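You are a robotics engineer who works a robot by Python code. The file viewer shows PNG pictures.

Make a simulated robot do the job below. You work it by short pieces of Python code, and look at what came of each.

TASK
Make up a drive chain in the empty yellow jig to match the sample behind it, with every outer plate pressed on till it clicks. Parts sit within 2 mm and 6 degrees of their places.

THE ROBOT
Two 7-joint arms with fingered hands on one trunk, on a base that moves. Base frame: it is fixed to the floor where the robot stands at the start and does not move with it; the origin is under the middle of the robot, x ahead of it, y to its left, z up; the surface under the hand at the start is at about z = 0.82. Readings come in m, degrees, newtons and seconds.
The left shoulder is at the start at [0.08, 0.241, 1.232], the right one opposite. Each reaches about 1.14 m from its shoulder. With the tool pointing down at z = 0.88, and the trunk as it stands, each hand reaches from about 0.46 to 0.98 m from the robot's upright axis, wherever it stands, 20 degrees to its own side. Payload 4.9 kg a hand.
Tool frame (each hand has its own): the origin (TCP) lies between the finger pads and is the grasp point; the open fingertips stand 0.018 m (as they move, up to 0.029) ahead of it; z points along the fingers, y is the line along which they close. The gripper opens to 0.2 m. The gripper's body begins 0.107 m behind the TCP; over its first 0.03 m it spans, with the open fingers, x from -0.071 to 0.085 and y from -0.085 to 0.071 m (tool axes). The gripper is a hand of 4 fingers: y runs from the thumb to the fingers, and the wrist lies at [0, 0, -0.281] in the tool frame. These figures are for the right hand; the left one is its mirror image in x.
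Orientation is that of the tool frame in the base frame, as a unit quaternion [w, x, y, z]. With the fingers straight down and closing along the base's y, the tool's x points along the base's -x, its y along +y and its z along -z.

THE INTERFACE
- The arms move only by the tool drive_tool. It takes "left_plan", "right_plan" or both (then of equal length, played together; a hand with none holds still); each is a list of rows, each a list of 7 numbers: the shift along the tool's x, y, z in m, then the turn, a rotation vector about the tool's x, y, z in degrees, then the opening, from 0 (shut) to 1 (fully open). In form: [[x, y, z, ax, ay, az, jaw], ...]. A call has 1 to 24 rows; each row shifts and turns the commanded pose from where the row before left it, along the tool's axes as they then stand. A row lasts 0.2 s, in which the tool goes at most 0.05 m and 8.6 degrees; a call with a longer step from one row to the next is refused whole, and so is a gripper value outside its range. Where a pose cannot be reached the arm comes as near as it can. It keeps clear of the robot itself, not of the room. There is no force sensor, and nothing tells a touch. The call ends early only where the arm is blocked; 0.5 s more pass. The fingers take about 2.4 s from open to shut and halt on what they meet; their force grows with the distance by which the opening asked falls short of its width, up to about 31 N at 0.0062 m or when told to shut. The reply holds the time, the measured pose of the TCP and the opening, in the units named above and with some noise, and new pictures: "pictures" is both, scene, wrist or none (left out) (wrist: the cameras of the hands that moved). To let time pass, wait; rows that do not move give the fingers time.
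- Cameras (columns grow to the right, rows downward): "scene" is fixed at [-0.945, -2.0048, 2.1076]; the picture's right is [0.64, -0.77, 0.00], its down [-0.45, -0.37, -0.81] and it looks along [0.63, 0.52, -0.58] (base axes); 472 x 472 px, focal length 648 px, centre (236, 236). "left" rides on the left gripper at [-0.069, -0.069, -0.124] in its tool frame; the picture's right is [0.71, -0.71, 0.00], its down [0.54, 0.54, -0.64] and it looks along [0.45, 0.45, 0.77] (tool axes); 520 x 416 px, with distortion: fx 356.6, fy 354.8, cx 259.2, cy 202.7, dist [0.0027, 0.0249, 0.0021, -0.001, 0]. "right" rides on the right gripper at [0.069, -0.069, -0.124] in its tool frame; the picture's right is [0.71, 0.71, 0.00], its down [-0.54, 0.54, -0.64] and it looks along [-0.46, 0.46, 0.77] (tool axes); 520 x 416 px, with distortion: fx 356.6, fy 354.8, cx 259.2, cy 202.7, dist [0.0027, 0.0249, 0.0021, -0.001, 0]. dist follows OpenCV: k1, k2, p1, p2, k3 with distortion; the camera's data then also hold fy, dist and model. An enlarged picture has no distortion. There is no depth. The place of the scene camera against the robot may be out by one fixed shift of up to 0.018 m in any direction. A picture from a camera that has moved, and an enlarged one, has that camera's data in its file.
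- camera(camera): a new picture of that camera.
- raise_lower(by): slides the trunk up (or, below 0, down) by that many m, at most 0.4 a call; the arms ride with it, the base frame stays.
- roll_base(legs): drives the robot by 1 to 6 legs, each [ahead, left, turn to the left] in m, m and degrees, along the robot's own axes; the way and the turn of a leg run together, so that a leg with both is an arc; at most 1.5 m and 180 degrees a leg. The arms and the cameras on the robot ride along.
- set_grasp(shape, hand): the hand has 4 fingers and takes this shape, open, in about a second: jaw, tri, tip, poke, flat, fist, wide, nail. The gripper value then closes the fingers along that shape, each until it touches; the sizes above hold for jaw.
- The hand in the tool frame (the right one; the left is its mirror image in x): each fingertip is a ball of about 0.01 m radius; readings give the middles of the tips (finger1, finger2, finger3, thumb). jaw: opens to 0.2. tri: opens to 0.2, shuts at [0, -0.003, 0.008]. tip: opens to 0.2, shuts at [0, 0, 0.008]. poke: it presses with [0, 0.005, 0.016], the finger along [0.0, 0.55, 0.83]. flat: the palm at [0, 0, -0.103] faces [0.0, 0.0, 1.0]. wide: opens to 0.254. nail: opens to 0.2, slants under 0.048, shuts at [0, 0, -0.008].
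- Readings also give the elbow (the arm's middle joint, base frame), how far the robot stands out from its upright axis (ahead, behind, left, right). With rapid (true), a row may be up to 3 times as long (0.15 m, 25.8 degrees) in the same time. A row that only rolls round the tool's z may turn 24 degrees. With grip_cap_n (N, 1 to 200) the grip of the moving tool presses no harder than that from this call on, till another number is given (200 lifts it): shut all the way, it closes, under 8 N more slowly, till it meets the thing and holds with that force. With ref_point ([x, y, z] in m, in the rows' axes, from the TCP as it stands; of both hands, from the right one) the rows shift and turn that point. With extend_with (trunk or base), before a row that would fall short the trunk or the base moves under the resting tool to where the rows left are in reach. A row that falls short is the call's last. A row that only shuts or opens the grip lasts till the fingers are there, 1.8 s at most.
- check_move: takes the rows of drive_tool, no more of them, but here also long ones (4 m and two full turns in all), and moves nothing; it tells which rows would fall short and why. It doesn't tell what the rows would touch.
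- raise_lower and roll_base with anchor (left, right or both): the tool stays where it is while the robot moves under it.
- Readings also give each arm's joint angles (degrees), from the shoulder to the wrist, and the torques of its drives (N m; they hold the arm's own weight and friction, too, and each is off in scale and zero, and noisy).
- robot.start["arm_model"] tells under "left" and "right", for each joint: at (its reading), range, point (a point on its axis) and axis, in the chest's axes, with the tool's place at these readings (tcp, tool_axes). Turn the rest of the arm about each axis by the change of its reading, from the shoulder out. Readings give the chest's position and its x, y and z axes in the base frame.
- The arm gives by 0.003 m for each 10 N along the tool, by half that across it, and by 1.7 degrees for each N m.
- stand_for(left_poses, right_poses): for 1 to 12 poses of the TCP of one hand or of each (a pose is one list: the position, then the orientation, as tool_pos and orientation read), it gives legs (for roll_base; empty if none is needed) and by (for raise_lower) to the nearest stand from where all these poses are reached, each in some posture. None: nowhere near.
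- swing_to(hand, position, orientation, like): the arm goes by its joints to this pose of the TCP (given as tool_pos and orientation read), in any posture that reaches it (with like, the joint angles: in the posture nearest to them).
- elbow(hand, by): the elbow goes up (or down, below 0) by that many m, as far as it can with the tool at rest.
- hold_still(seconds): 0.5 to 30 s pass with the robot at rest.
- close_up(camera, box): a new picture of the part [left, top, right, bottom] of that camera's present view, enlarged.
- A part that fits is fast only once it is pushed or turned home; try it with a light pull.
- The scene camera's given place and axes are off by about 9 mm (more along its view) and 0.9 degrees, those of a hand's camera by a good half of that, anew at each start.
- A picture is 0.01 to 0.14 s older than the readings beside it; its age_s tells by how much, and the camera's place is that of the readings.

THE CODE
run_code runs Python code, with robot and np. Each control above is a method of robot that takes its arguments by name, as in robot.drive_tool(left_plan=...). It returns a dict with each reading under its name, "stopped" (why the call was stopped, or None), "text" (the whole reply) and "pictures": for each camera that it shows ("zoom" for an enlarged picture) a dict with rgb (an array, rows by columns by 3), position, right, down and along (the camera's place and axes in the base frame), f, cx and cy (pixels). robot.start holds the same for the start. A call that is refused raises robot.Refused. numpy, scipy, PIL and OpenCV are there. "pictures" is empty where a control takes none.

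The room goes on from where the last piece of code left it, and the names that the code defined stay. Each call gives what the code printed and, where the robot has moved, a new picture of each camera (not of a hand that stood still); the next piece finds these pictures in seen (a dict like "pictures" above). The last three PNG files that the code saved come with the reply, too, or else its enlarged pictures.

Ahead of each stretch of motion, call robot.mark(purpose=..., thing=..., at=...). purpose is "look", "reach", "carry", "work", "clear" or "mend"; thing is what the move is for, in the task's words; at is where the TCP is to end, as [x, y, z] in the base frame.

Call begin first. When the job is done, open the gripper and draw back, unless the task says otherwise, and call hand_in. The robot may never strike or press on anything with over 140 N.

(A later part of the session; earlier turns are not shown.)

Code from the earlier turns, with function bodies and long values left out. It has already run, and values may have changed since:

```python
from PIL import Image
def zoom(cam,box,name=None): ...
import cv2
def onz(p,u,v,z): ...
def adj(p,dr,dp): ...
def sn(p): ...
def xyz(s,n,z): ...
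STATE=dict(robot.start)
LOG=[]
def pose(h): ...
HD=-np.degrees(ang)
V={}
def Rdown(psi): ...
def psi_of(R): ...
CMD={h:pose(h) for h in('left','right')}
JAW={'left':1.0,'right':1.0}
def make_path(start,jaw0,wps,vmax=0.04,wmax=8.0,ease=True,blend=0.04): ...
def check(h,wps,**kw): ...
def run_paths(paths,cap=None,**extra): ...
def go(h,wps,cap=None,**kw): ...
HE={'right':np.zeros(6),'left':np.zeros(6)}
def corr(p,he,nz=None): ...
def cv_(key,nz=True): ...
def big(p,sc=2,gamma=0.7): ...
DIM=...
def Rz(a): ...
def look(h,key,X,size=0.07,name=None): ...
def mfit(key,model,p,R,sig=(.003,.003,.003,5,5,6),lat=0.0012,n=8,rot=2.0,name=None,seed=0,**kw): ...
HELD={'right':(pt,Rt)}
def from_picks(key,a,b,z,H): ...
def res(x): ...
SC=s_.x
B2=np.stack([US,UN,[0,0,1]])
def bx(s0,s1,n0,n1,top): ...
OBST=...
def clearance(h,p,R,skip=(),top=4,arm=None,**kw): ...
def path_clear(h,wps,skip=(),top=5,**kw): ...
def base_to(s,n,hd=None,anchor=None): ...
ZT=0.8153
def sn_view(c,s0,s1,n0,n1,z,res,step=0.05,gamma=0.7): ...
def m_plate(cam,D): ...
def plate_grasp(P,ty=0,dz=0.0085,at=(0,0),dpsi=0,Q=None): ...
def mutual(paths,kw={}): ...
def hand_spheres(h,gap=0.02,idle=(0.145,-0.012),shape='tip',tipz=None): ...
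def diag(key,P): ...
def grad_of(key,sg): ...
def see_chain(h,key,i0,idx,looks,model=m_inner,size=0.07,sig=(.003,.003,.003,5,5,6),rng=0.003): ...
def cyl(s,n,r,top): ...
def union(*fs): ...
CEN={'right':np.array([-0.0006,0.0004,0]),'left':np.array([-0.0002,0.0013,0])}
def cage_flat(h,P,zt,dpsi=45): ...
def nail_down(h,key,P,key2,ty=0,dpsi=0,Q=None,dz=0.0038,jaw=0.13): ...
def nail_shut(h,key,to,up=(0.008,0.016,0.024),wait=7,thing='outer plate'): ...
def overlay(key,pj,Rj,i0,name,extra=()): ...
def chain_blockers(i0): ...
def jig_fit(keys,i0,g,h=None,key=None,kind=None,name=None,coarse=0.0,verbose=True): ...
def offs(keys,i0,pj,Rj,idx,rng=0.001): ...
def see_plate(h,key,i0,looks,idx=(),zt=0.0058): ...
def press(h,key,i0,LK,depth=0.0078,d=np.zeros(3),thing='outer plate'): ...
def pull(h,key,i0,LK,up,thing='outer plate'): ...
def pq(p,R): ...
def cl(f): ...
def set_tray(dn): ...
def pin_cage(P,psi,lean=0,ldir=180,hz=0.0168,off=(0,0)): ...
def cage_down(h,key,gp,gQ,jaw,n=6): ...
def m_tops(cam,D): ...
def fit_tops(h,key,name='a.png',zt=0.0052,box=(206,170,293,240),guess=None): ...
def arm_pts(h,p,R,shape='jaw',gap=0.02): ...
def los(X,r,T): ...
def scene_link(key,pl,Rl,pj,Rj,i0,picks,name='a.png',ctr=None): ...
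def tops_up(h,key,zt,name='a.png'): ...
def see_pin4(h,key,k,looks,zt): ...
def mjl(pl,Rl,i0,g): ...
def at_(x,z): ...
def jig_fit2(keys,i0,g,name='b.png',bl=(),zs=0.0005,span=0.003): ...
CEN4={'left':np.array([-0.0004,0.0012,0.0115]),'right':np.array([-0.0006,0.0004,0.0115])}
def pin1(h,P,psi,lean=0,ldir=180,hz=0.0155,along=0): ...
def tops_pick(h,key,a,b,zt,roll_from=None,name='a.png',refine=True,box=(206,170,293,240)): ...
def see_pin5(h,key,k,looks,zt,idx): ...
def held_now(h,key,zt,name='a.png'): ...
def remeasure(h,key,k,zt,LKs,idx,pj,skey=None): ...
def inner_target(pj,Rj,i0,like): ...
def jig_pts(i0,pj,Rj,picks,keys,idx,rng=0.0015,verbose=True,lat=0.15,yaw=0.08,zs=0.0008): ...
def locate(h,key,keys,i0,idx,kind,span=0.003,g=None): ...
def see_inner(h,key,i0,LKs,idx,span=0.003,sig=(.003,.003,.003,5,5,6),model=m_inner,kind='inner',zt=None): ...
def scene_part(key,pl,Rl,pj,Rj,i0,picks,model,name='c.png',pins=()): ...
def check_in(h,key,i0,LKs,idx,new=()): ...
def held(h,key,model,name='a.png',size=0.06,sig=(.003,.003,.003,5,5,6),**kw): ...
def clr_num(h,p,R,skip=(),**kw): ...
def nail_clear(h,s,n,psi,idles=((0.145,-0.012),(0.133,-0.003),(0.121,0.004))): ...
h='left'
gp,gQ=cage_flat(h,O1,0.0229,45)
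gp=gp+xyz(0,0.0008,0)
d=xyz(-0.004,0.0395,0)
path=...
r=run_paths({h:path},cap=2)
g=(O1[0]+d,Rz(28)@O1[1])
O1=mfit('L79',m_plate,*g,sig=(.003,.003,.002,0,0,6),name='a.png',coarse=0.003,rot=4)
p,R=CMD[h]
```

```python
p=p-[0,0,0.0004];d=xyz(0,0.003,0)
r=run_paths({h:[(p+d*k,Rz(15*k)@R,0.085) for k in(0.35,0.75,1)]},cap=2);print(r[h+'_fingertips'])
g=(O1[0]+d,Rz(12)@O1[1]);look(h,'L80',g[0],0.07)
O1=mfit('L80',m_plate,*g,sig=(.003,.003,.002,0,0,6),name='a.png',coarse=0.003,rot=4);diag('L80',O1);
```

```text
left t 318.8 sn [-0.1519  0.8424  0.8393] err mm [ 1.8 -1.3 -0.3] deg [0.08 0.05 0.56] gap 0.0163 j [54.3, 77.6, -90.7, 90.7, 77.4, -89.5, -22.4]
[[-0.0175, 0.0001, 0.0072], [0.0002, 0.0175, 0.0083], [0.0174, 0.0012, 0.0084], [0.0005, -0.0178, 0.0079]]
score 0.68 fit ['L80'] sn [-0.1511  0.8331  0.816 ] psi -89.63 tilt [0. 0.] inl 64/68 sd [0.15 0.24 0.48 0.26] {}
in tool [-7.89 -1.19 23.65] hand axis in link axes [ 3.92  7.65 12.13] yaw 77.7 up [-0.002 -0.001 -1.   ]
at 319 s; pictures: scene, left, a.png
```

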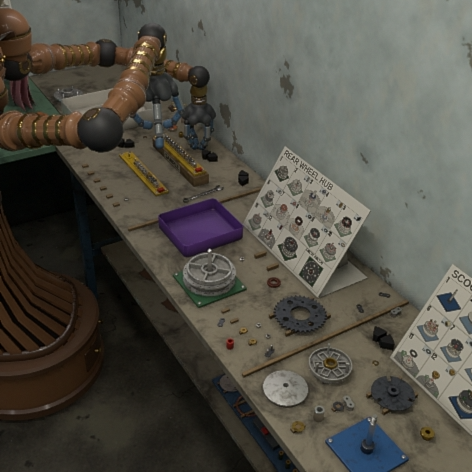

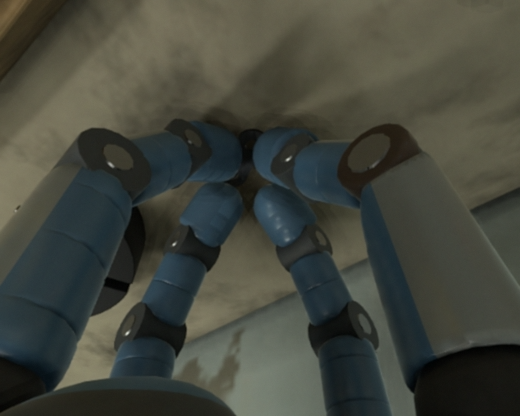

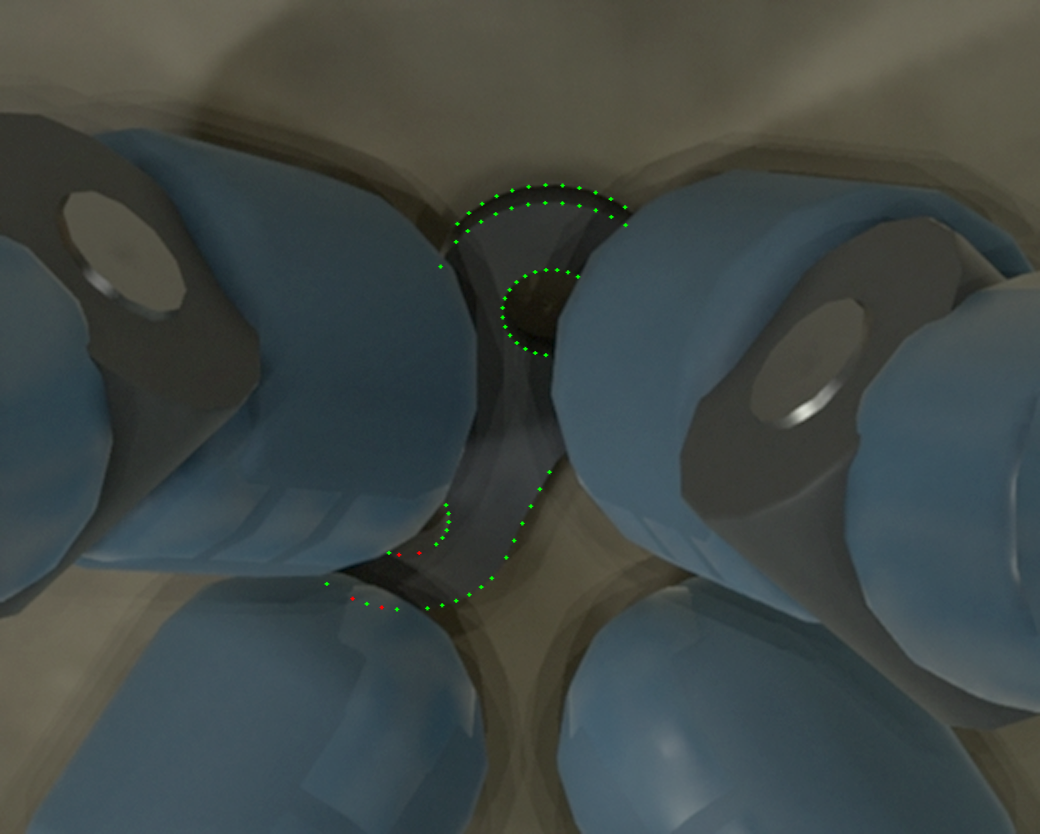

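```python
p,R=CMD[h];to=xyz(-0.08,0.62,1.03)
wps=[(p+[0,0,0.012],R,0.085,0.008),(p+[0,0,0.095],Rz(8)@R,0.085,0.035),(to,Rdown(23),0.075)]
print(path_clear(h,wps,shape='jaw'));t=check(h,wps);assert 'every row is in reach' in t,t
robot.mark(purpose='clear',thing='outer plate',at=list(to))
go(h,wps)
robot.mark(purpose='reach',thing='outer plate and pin link at the far end of the bench',at=list(xyz(-1.063,0.409,0.83)))
base_to(-1.10,-0.05,HD)
for hh in('left','right'): print(hh,np.round(sn(CMD[hh][0]),3),psi_of(CMD[hh][1]),STATE[hh+'_joint angles'],np.round(sn(np.array(STATE[hh+'_elbow'])),3))
for hh,k in(('left','L81_n'),('right','R66_n')):
    c=robot.camera(camera=hh)['pictures'][hh];c['state']=dict(STATE);V[k]=c
Image.fromarray(big(V['R66_n'])).save('a.png')
```

```text
12 rows; rubber1 22 sample 26 wall 35 sample chain 38 bush 55
left t 321.7 sn [-0.0794  0.6221  1.0288] err mm [ 2.2 -0.1 -1.2] deg [0.09 0.14 0.07] gap 0.0157 j [73.5, 90.9, -78.9, 131.4, 97.9, -97.6, 34.5]
leg [ 0.116 -0.929 24.383]
base [-1.112 -0.059  0.   ] -18.5 t 327.1
left [-0.778  0.443  1.028] 47.519793463178374 [73.6, 90.8, -79.0, 131.4, 97.8, -97.6, 34.5] [-0.45   0.195  1.248]
right [-1.232  0.513  1.161] 72.8472091076232 [42.4, 103.5, -71.3, 114.5, 109.2, -100.5, 74.6] [-1.615  0.366  1.356]
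at 327 s; pictures: scene, right, left, a.png
```

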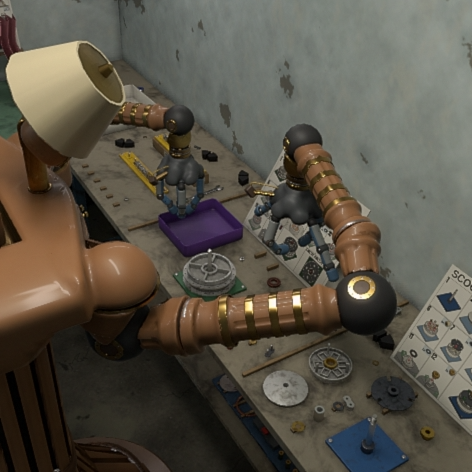

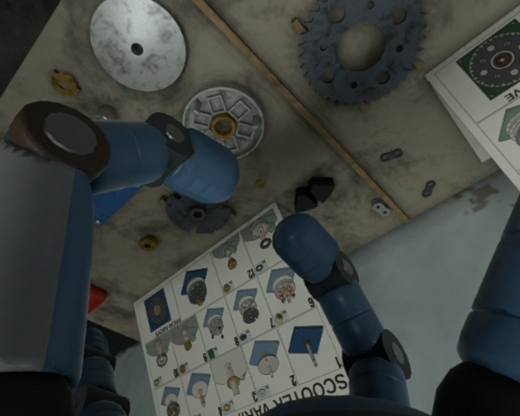

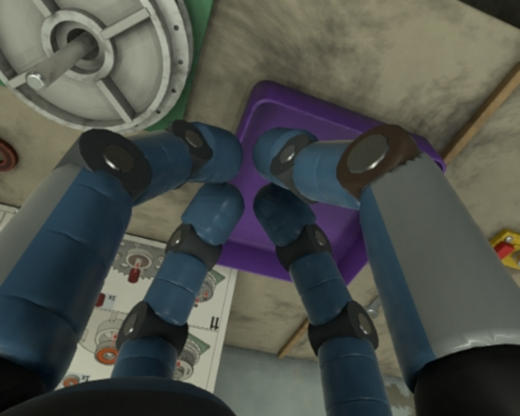

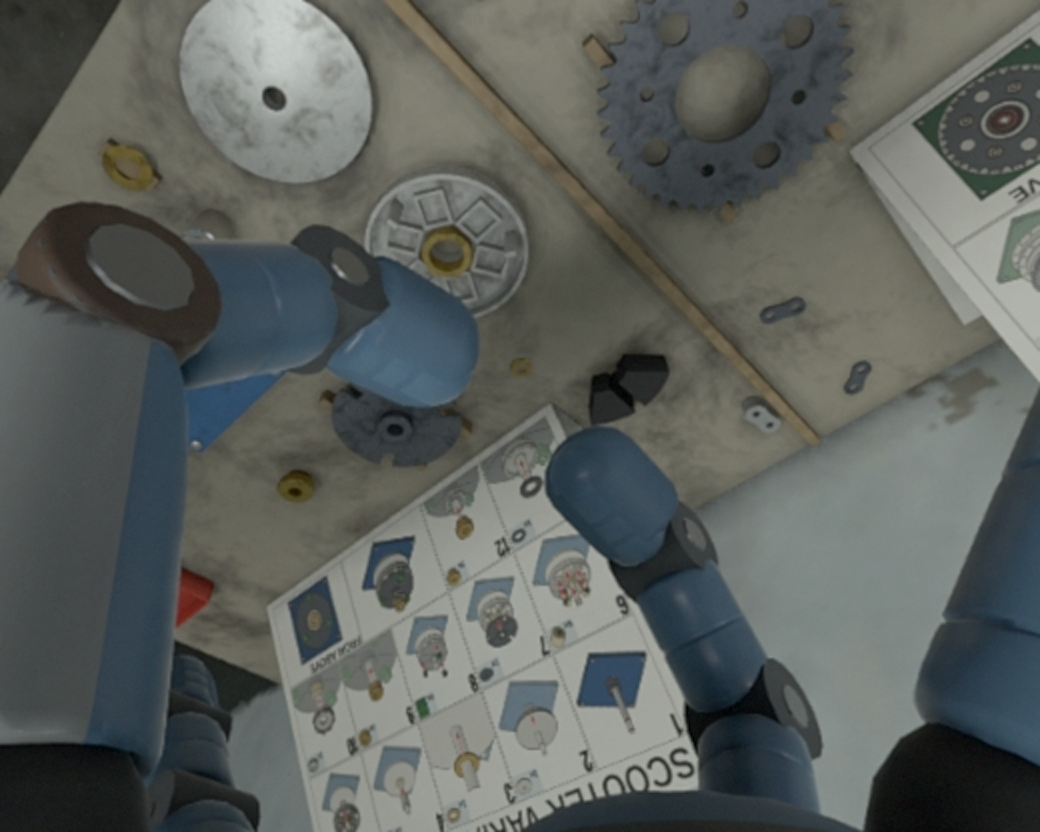

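```python
h='right';cR=corr(V['R66_n'],HE['right'])
Image.fromarray(sn_view(cR,-1.62,-1.04,0.42,0.96,ZT+0.002,0.00055)).save('a.png')
look(h,'R66',xyz(-1.24,0.84,ZT),0.28,'b.png')
S1=adj(robot.start['pictures']['scene'],SC[:3],SC[3:6])
print([k for k in V if k[0]=='S'])
p=zoom('scene',[200,290,320,380]);V['S_f']=p
Image.fromarray(sn_view(S1,-1.36,-0.9,0.32,0.66,ZT+0.002,0.00045)).save('c.png')
```

```text
['S1', 'S1hand', 'Ssample', 'S_I1', 'S_a', 'S_b', 'S_w', 'S_c', 'S_t0', 'S_t1', 'S_p4', 'S_p4b', 'S_p4c', 'S_p4d', 'S_p4e', 'S_p4f', 'S_p5', 'S_p5b', 'S_p5c', 'S_p5d', 'S_d']
at 327 s; pictures: a.png, b.png, c.png
```

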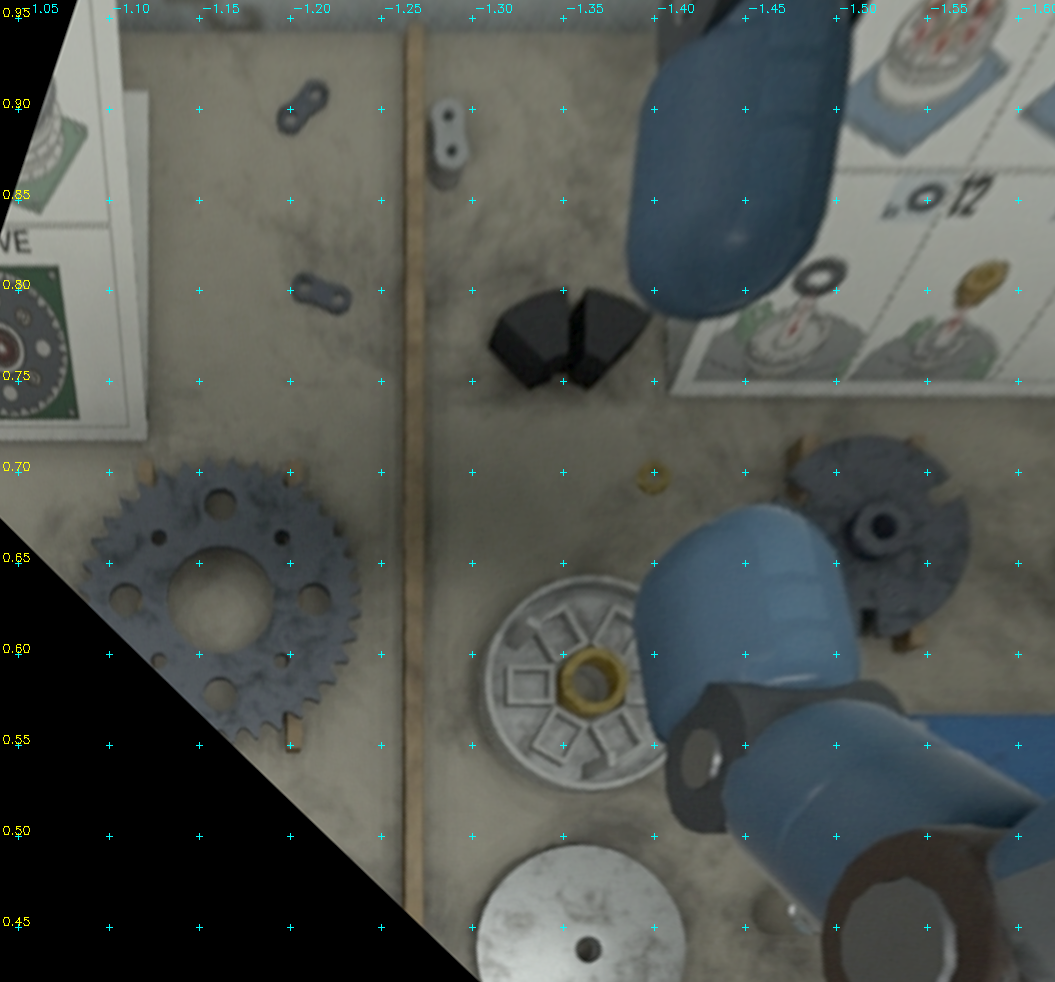

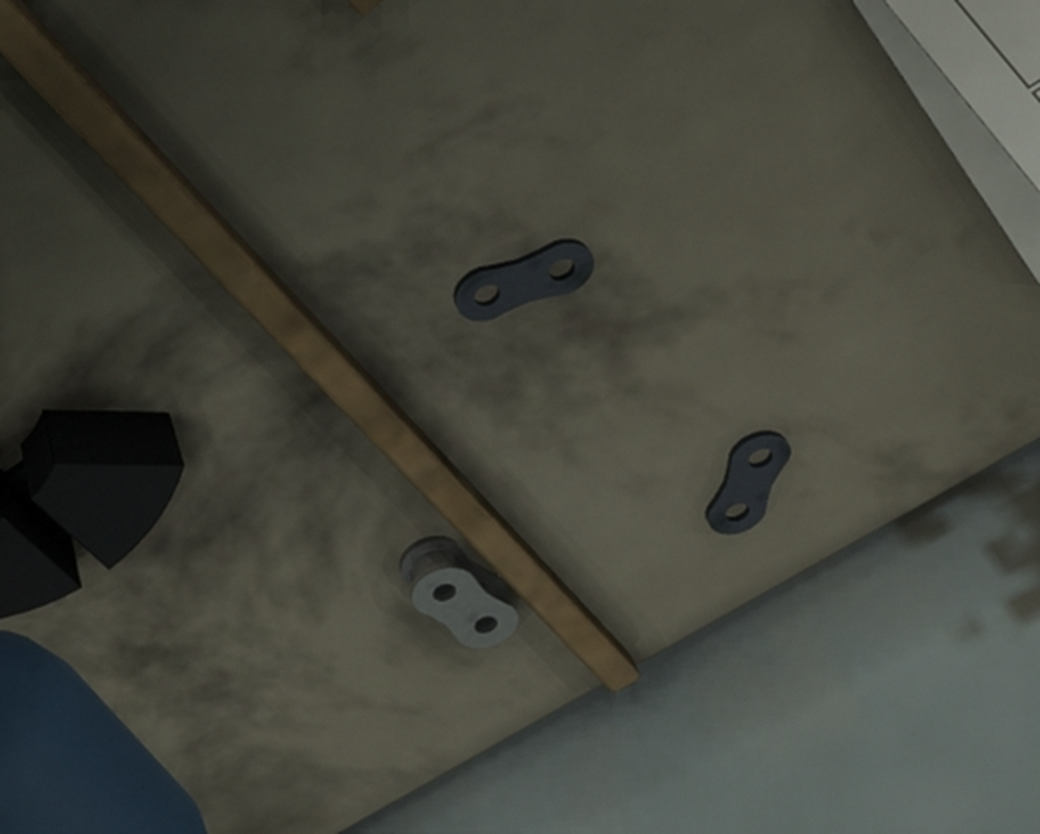

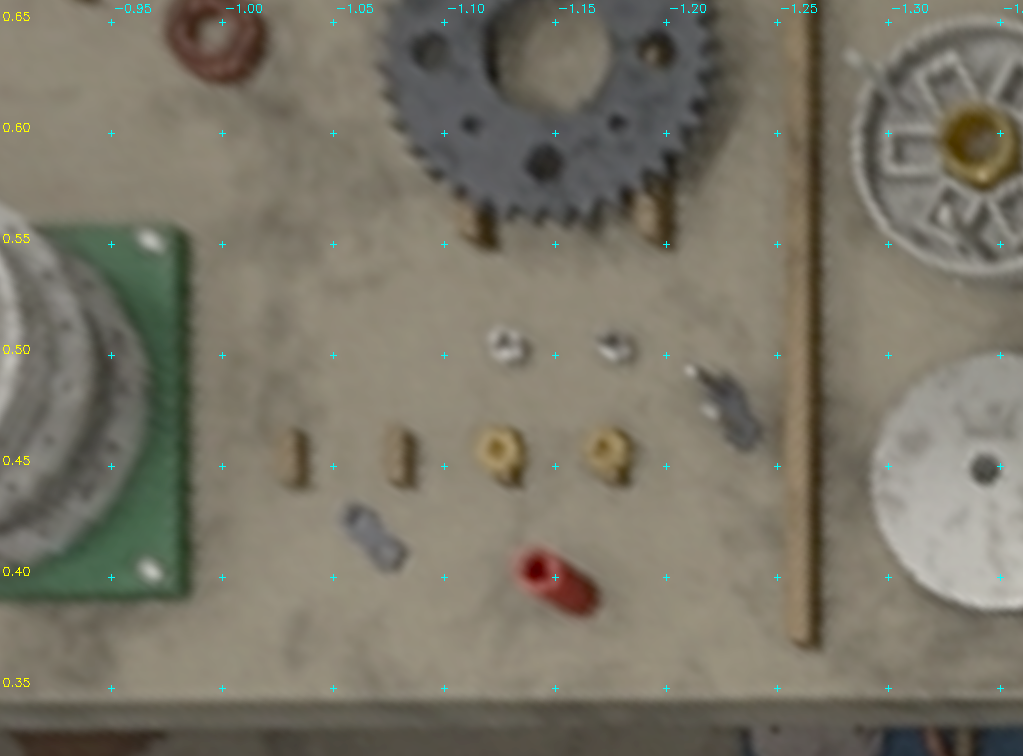

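```python
cL=corr(V['L81_n'],HE['left'])
for uv,z in [((213,3),ZT+0.005),((190,85),ZT+0.005),((35,80),0.97),((75,40),0.90),((150,10),0.895),((62,122),0.895)]: print(uv,np.round(sn(onz(cL,*uv,z)),3))
Image.fromarray(sn_view(cL,-1.0,-0.74,0.34,0.62,ZT+0.005,0.0004)).save('a.png')
for k in('hub','axle'): OBST.pop(k)
OBST.update({'hub':cyl(-0.893,0.475,0.078,0.885),'axle':cyl(-0.893,0.475,0.008,0.97),'hubplate':bx(-0.985,-0.80,0.39,0.558,ZT+0.007),
 'rest1':bx(-1.037,-1.026,0.438,0.467,ZT+0.009),'rest2':bx(-1.085,-1.074,0.438,0.467,ZT+0.009),'nut1':cyl(-1.129,0.453,0.014,ZT+0.017),'nut2':cyl(-1.177,0.453,0.014,ZT+0.017),
 'nut3':cyl(-1.131,0.503,0.008,ZT+0.008),'nut4':cyl(-1.179,0.503,0.008,ZT+0.008),'sleeve':cyl(-1.160,0.391,0.010,ZT+0.026),'strip2':bx(-1.270,-1.259,0.365,0.945,ZT+0.009),
 'sprocket':union(cyl(-1.16,0.629,0.078,ZT+0.017),bx(-1.207,-1.112,0.545,0.71,ZT+0.009)),'wheel':cyl(-1.358,0.585,0.058,ZT+0.03),'disc':cyl(-1.354,0.44,0.058,ZT+0.03),
 'rubber3':union(cyl(-1.33,0.769,0.024,ZT+0.024),cyl(-1.366,0.769,0.024,ZT+0.024)),'P4':cyl(-1.231,0.471,0.018,ZT+0.022)})
for psi in(25,15,8,0,-8,-18): print(psi,clearance('right',xyz(-1.069,0.415,ZT+0.0052),Rdown(psi),gap=0.026,shape='nail',top=5))
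```

```text
(213, 3) [-0.823  0.418  0.82 ]
(190, 85) [-0.824  0.491  0.82 ]
(35, 80) [-0.892  0.453  0.97 ]
(75, 40) [-0.899  0.455  0.9  ]
(150, 10) [-0.857  0.42   0.895]
(62, 122) [-0.907  0.524  0.895]
25 rest2 -5 hubplate -5 nut1 -4 hub -1 table 0
15 nut1 -6 hubplate -4 rest2 -1 table 0 hub 23
8 nut1 -5 table 0 rest2 2 hubplate 9 rest1 23
0 nut1 -3 table 0 rest2 5 rest1 20 hubplate 22
-8 table 0 nut1 3 rest2 8 rest1 16 hubplate 21
-18 table 0 rest1 10 nut1 11 rest2 12 sleeve 14
at 327 s; pictures: a.png
```

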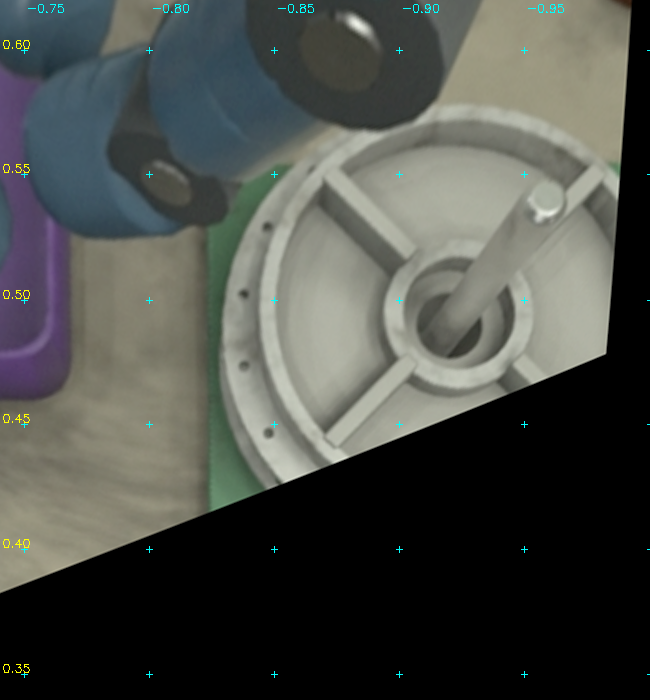

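```python
OBST.update({'hub':cyl(-0.905,0.473,0.076,0.885),'axle':cyl(-0.905,0.473,0.008,0.955),'hubplate':bx(-0.988,-0.823,0.39,0.556,ZT+0.007)})
h='right';to=xyz(-1.069,0.413,0.868)
wps=[(xyz(-1.09,0.42,0.93),Rdown(16),0.14),(to,Rdown(8),0.13,0.025)]
print(path_clear(h,wps,shape='nail'),mutual({h:make_path(CMD[h],JAW[h],wps)},{'left':dict(shape='jaw'),'right':dict(shape='nail')}));t=check(h,wps);print(t)
X,r_,qq,e,el=arm_pts(h,to,Rdown(8),'nail');print(np.round(qq),e,np.round(sn(el),3))
```

```text
12 rows; hub 32 nut1 34 rest2 41 hubplate 45 rest1 51 0.1255116225888763
every row is in reach
right fingertips at the last pose, as now bent (base frame): [[0.2, -1.122, 0.881], [0.06, -1.167, 0.876], [-0.089, -1.163, 0.881], [0.052, -1.118, 0.876]]
[ 23.  77. -94. 122.  77. -94. 162.] 0.007026679526619451 [-1.483  0.436  1.13 ]
at 327 s; pictures: scene
```

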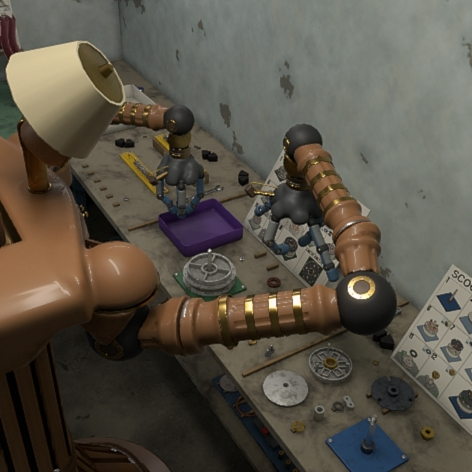

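```python
robot.mark(purpose='reach',thing='outer plate',at=list(xyz(-1.069,0.413,0.8205)))
go(h,wps)
look(h,'R67',xyz(-1.069,0.415,ZT),0.12,'a.png')
cR=corr(V['R67_n'],HE['right'])
Image.fromarray(sn_view(cR,-1.30,-1.0,0.32,0.56,ZT+0.002,0.0003,step=0.02)).save('b.png')
```

```text
right t 329.8 sn [-1.0663  0.4104  0.8676] err mm [-1.6  3.4 -0.4] deg [-0.12  0.11  0.02] gap 0.027 j [20.6, 90.9, -102.6, 123.0, 83.6, -79.0, 166.3]
at 330 s; pictures: scene, right, a.png, b.png
```

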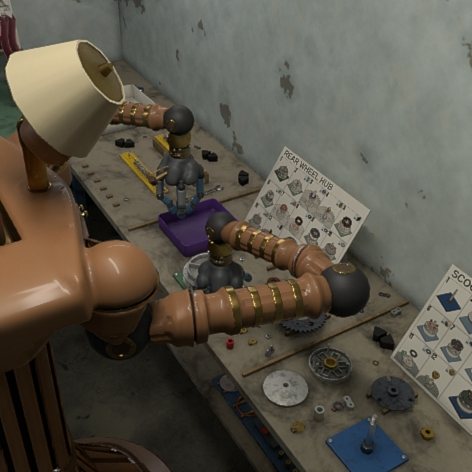

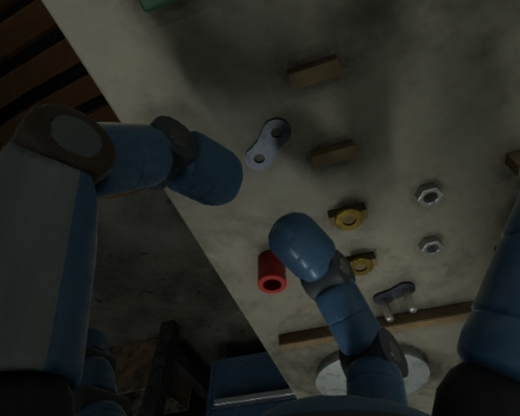

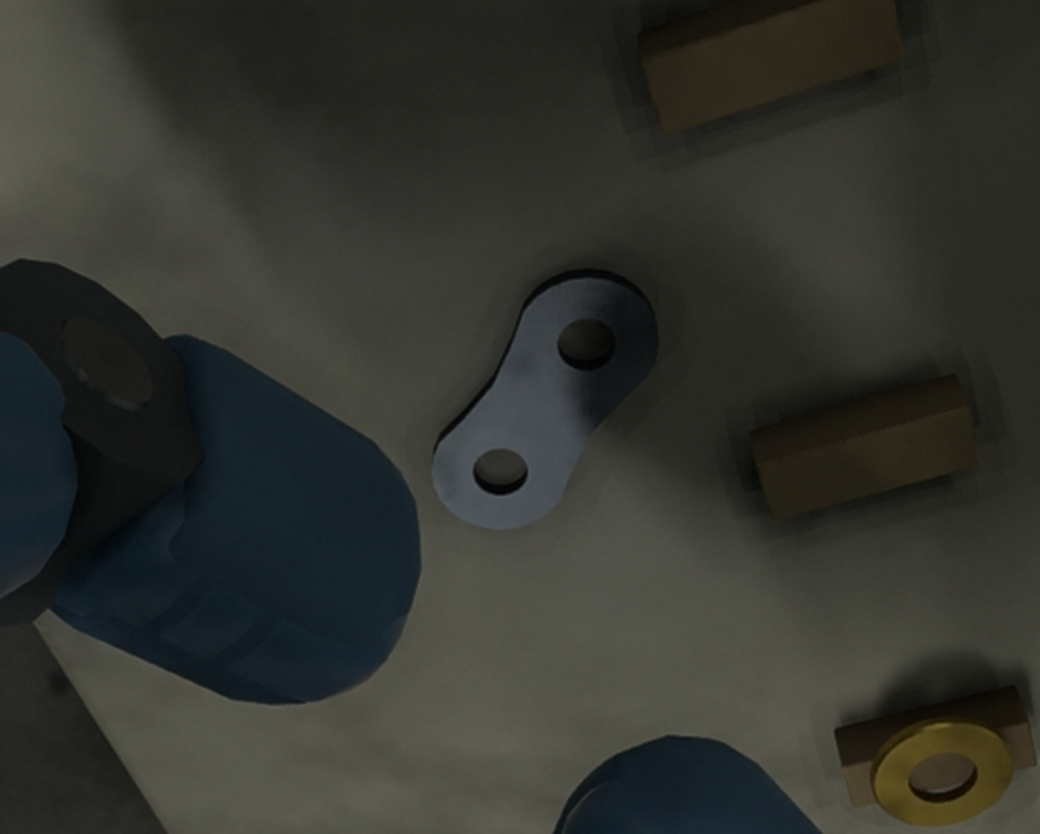

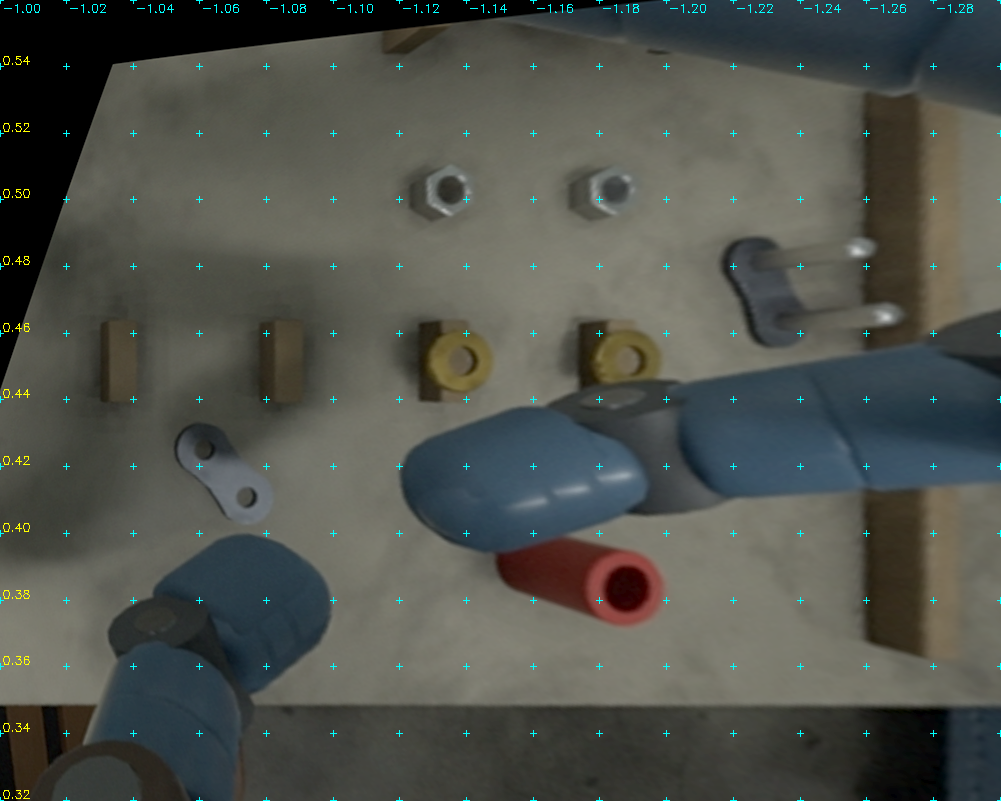

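```python
O4=from_picks('R67',(500,470),(587,343),ZT,DIM['ot'])
look(h,'R67k',O4[0],0.06);O4=mfit('R67k',m_plate,*O4,sig=(.003,.003,.002,0,0,3),name='a.png',coarse=0.003);diag('R67k',O4)
OBST.update({'rest1':bx(-1.0385,-1.0305,0.44,0.464,ZT+0.008),'rest2':bx(-1.0865,-1.0785,0.44,0.464,ZT+0.008),
 'nut1':union(bx(-1.135,-1.127,0.44,0.464,ZT+0.008),cyl(-1.131,0.452,0.009,ZT+0.0105)),'nut2':union(bx(-1.183,-1.175,0.44,0.464,ZT+0.008),cyl(-1.179,0.452,0.009,ZT+0.0105)),
 'strip2':bx(-1.273,-1.2625,0.365,0.945,ZT+0.010),'sleeve':cyl(-1.160,0.391,0.010,ZT+0.028)})
for psi in(23,18,14,10,6,2): print(psi,clearance('right',O4[0]+[0,0,0.0052],Rdown(psi),gap=0.026,shape='nail',top=5),'|',clearance('right',O4[0]+[0,0,0.0052],Rdown(psi),gap=0.012,shape='nail',idle=(0.121,0.004),top=3))
for L in LOG:
    if L.get('right_shape')=='nail' and L['right_finger_gap']<0.028 and L['time']<215: print(L['time'],L['right_finger_gap'],L['right_fingertips'][1],L['right_fingertips'][3])
```

```text
pitch 0.019036661500097654
score 0.87 fit ['R67k'] sn [-1.0668  0.4182  0.8161] psi 23.36 tilt [0. 0.] inl 141/146 sd [0.06 0.09 0.19 0.1 ] {}
in tool [ 5.39  2.37 51.53] hand axis in link axes [-4.4   2.74 40.03] yaw -15.3 up [-0.001  0.003 -1.   ]
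23 rest2 -6 hubplate -4 hub -3 table 1 nut1 6 | hubplate -13 table -13 rest2 -5
18 hubplate -4 rest2 -4 table 1 nut1 4 hub 8 | table -13 hubplate -5 rest2 -4
14 hubplate -4 rest2 -3 table 1 nut1 3 hub 17 | table -13 rest2 -2 hubplate 2
10 rest2 -1 hubplate 1 table 1 nut1 2 rest1 22 | table -13 rest2 -1 nut1 8
6 rest2 1 table 1 nut1 3 hubplate 9 rest1 20 | table -13 rest2 1 nut1 8
2 table 1 rest2 3 nut1 3 hubplate 17 rest1 19 | table -13 rest2 2 nut1 8
123.7 0.0249 [0.0, 0.0218, -0.0076] [0.0004, -0.0234, -0.008]
124.7 0.0249 [0.0, 0.0218, -0.0076] [0.0004, -0.0234, -0.008]
125.4 0.0257 [0.0, 0.0218, -0.0076] [0.0006, -0.0221, -0.0085]
126.7 0.0 [0.0003, 0.0091, -0.0071] [-0.0003, -0.0078, -0.0067]
129.1 0.0269 [0.0004, 0.0224, -0.0082] [-0.0003, -0.0241, -0.0073]
129.8 0.014 [-0.0002, 0.017, -0.0082] [-0.0003, -0.0154, -0.0079]
130.9 0.0079 [-0.0001, 0.0156, -0.0073] [0.0002, -0.0127, -0.0067]
131.9 0.0071 [-0.0001, 0.0156, -0.0073] [0.0002, -0.0127, -0.0067]
137.4 0.0079 [-0.0004, 0.0153, -0.0075] [0.0001, -0.0139, -0.0069]
138.6 0.0078 [-0.0004, 0.0153, -0.0075] [0.0001, -0.0139, -0.0069]
139.5 0.008 [-0.0004, 0.0153, -0.0075] [0.0001, -0.0139, -0.0069]
140.2 0.008 [-0.0004, 0.0153, -0.0075] [0.0001, -0.0139, -0.0069]
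140.9 0.0093 [-0.0004, 0.0153, -0.0075] [-0.0003, -0.0136, -0.0084]
141.9 0.0119 [0.0009, 0.0143, -0.0092] [0.0, -0.0136, -0.0084]
143.3 0.0076 [-0.0005, 0.0146, -0.0078] [-0.0004, -0.0129, -0.0075]
143.9 0.0069 [0.0003, 0.014, -0.0081] [-0.0005, -0.0143, -0.0067]
191.5 0.0256 [0.0003, 0.022, -0.008] [0.0002, -0.0233, -0.0076]
192.6 0.0267 [0.0001, 0.0225, -0.0075] [0.0002, -0.0233, -0.0076]
194.5 0.0085 [-0.0004, 0.0147, -0.0075] [0.0004, -0.0139, -0.0072]
195.6 0.0085 [-0.0004, 0.0147, -0.0075] [0.0004, -0.0139, -0.0072]
199.7 0.0081 [0.0001, 0.0154, -0.0078] [0.0004, -0.0139, -0.0072]
201.4 0.0081 [0.0001, 0.0154, -0.0078] [0.0004, -0.0139, -0.0072]
202.2 0.0089 [0.0001, 0.0154, -0.0078] [0.0004, -0.0139, -0.0072]
203.0 0.0082 [-0.0004, 0.0149, -0.0078] [0.0004, -0.0139, -0.0072]
203.9 0.0082 [-0.0004, 0.0149, -0.0078] [0.0004, -0.0139, -0.0072]
204.9 0.01 [0.0002, 0.0142, -0.0081] [-0.0005, -0.0144, -0.0086]
210.5 0.0078 [-0.0005, 0.015, -0.0071] [-0.0006, -0.0133, -0.0084]
211.6 0.0077 [0.0001, 0.0145, -0.0077] [0.0, -0.0138, -0.0083]
211.9 0.0079 [0.0012, 0.0148, -0.0081] [0.0, -0.0138, -0.0083]
at 330 s; pictures: a.png
```

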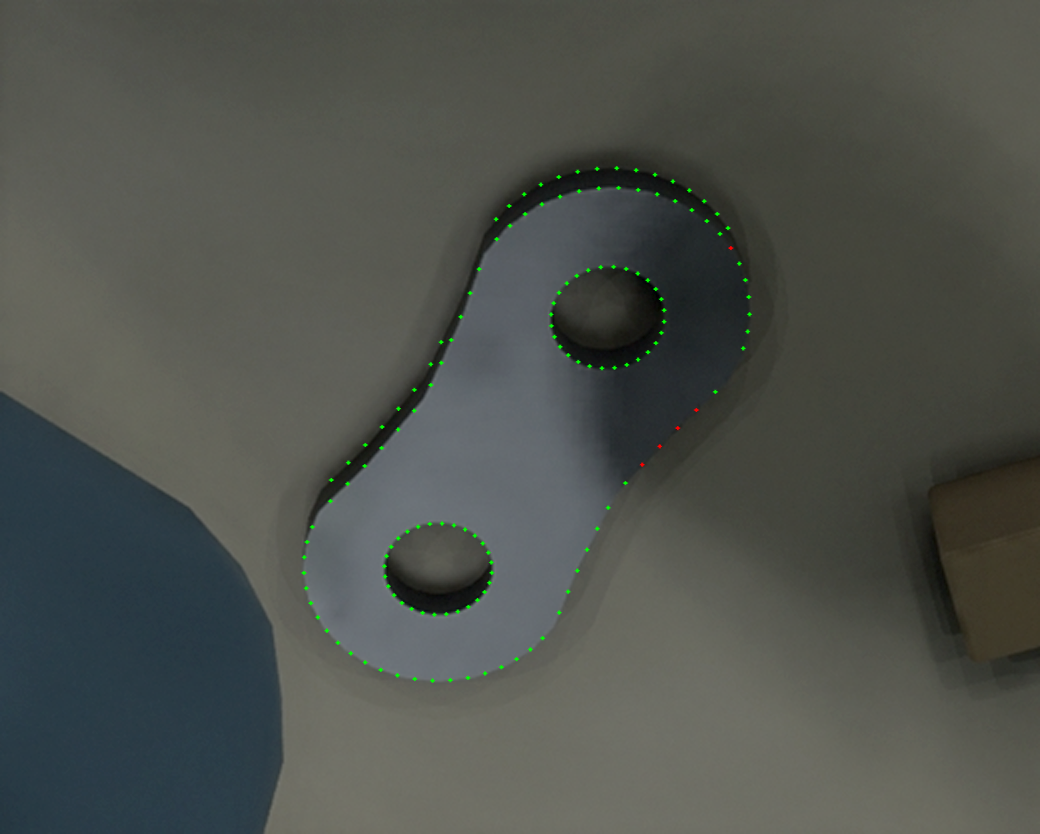

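```python
import inspect
print(CEN, CEN4)
from PIL import Image
Image.fromarray(cv2.resize(V['R67k_n']['rgb'],None,fx=2,fy=2,interpolation=cv2.INTER_CUBIC)).save('a.png')
Image.fromarray(V['R67k']['rgb']).save('b.png')
```

```text
{'right': array([-0.0006,  0.0004,  0.    ]), 'left': array([-0.0002,  0.0013,  0.    ])} {'left': array([-0.0004,  0.0012,  0.0115]), 'right': array([-0.0006,  0.0004,  0.0115])}
at 330 s; pictures: a.png, b.png
```

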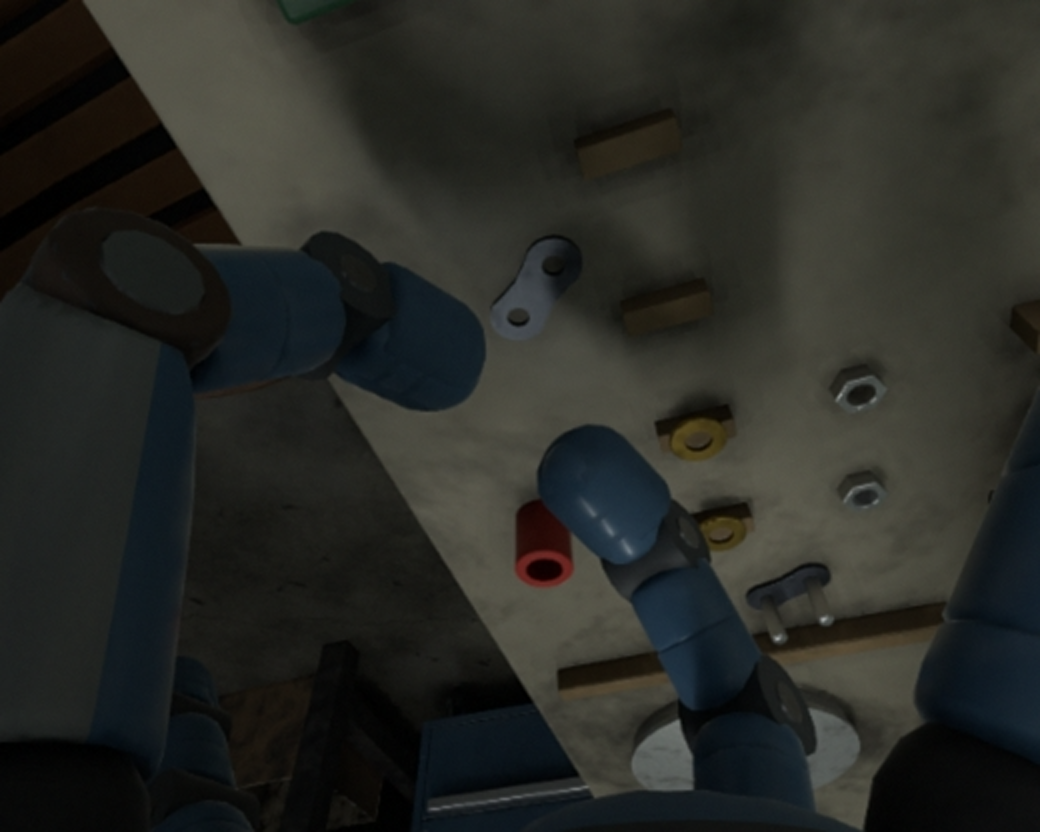

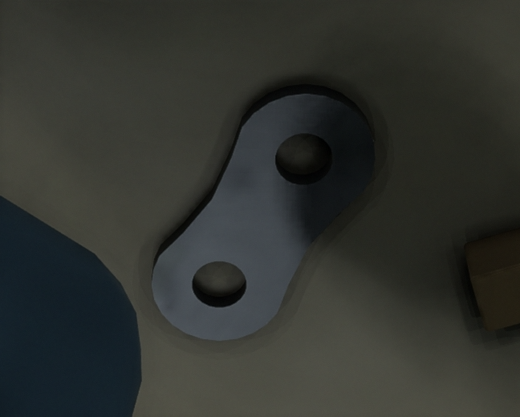

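```python
c=cv_('R67k_n') if False else corr(V['R67k_n'],HE['right'])
s0,s1,n0,n1,res=-1.25,-0.90,0.33,0.58,0.0004
im=sn_view(c,s0,s1,n0,n1,ZT+0.004,res)
def ov(im,h,s,n,psi,col,zmax=0.03,**kw):
    C,r=hand_spheres(h,**kw);X=C@Rdown(psi).T+xyz(s,n,ZT+0.0052);P=X@B2.T
    for p,rr in zip(P,r):
        if p[2]-rr<ZT+zmax: cv2.circle(im,(int((s1-p[0])/res),int((n1-p[1])/res)),int(rr/res),col,1)
ov(im,'right',-1.0668,0.4182,8,(0,255,0),0.012,gap=0.026,shape='nail',idle=(0.145,-0.012))
ov(im,'right',-1.0668,0.4182,23,(255,0,0),0.012,gap=0.026,shape='nail',idle=(0.145,-0.012))
Image.fromarray(im).save('a.png')
for psi in (2,4,6,8,10,14,23): print(psi,nail_clear('right',-1.0668,0.4182,psi))
```

```text
2 (0.0022537031207778817, 'rest2')
4 (0.0013282502375842643, 'rest2')
6 (0.0004097794005378085, 'rest2')
8 (-0.000498898218727558, 'rest2')
10 (-0.00139419792366937, 'rest2')
14 (-0.0048865793794076315, 'hubplate')
23 (-0.014000000000000025, 'hubplate')
at 330 s; pictures: a.png
```

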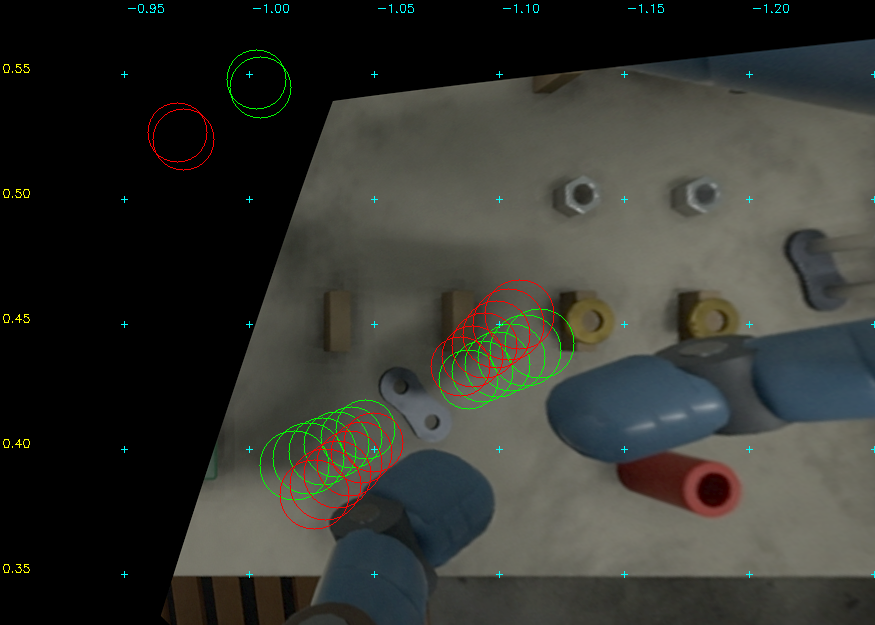

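```python
h='right'
robot.mark(purpose='reach',thing='outer plate',at=list(O4[0]))
Pq=(O4[0]+xyz(0,-0.001,0),O4[1])
_gp,_gQ=plate_grasp(Pq,dz=0.0038,at=CEN[h][:2],dpsi=5.5-psi_of(O4[1]))
print(psi_of(O4[1]),psi_of(_gQ),sn(_gp))
O4b=nail_down(h,'R67k',Pq,'R68',dpsi=5.5-psi_of(O4[1]))
print(sn(O4b[0]),psi_of(O4b[1]))
```

```text
23.36475531078673 5.5 [-1.06618178  0.41757441  0.81992962]
right t 332.6 sn [-1.068   0.4172  0.8216] err mm [-1.   0.6  1.3] deg [-0.05 -0.2   0.11] gap 0.027 j [20.5, 87.7, -106.7, 120.8, 78.9, -76.8, 167.9]
[[0.1449, 0.0002, -0.0135], [-0.0002, 0.0231, -0.008], [-0.1455, 0.0, -0.0127], [-0.0001, -0.0232, -0.008]]
score 0.86 fit ['R68'] sn [-1.0671  0.4175  0.8171] psi 23.34 tilt [0. 0.] inl 140/147 sd [0.08 0.09 0.15 0.12] {}
in tool [-0.07 -1.51  5.33]
[-1.06707066  0.41754382  0.81711484] 23.339749719120654
at 333 s; pictures: scene, right, a.png
```

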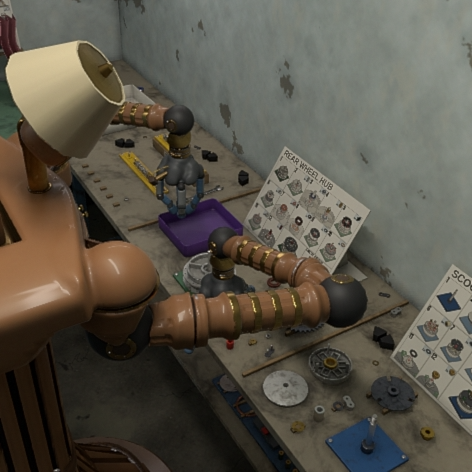

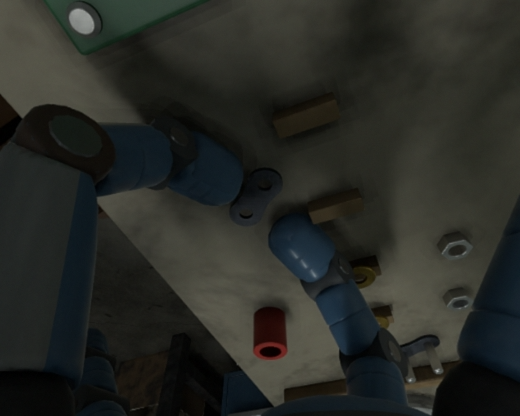

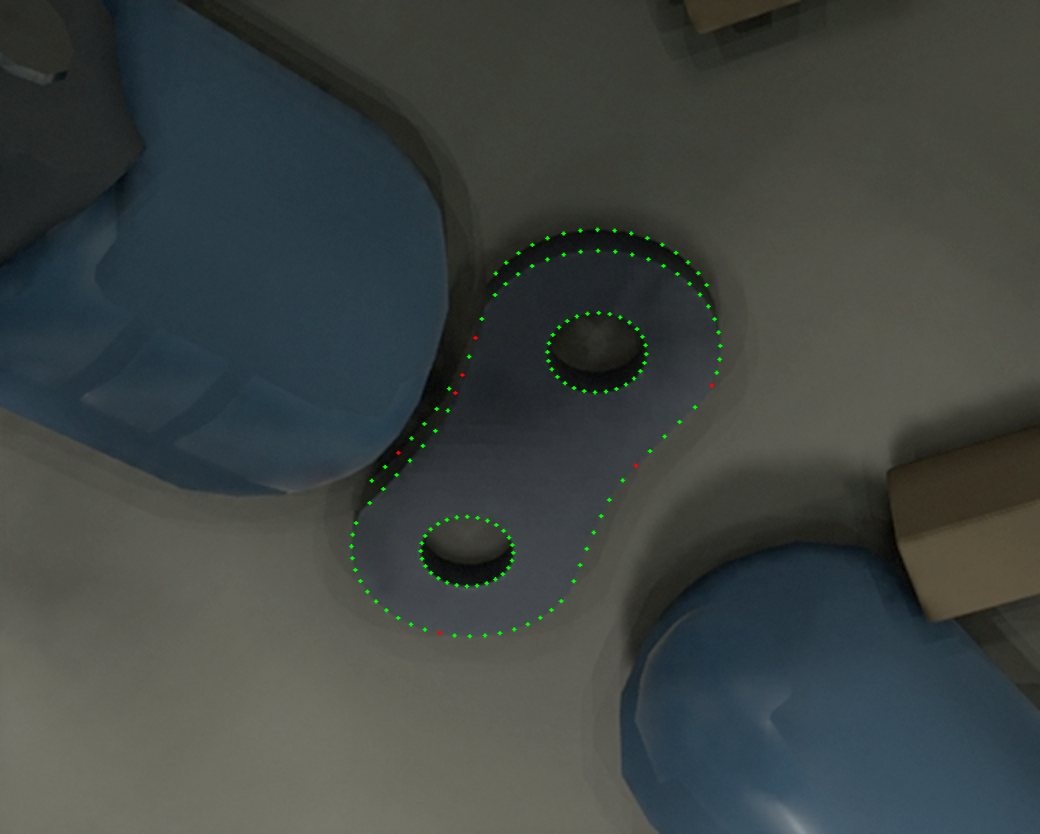

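```python
HELD[h]=(HELD[h][0]*[1,0,1]+[0,0.0004,0],pose(h)[1].T@Rz(psi_of(pose(h)[1])) if False else HELD[h][1])
print(np.round(HELD[h][1],2))
p,R=CMD[h];r=run_paths({h:[(p,R,0)]*7},cap=5);print(r[h+'_fingertips'])
look(h,'R69',O4b[0],0.07,'a.png');
```

```text
[[ 0.95 -0.31  0.  ]
 [-0.31 -0.95 -0.  ]
 [ 0.    0.   -1.  ]]
right t 334.5 sn [-1.0675  0.4175  0.8219] err mm [-0.5  1.   1.6] deg [ 0.09 -0.76  0.11] gap 0.0094 j [20.6, 87.7, -106.7, 121.2, 78.2, -76.6, 168.3]
[[0.1335, 0.0005, -0.004], [-0.0003, 0.0142, -0.0081], [-0.1263, 0.0, 0.0008], [0.0003, -0.0138, -0.0081]]
at 335 s; pictures: scene, right, a.png
```

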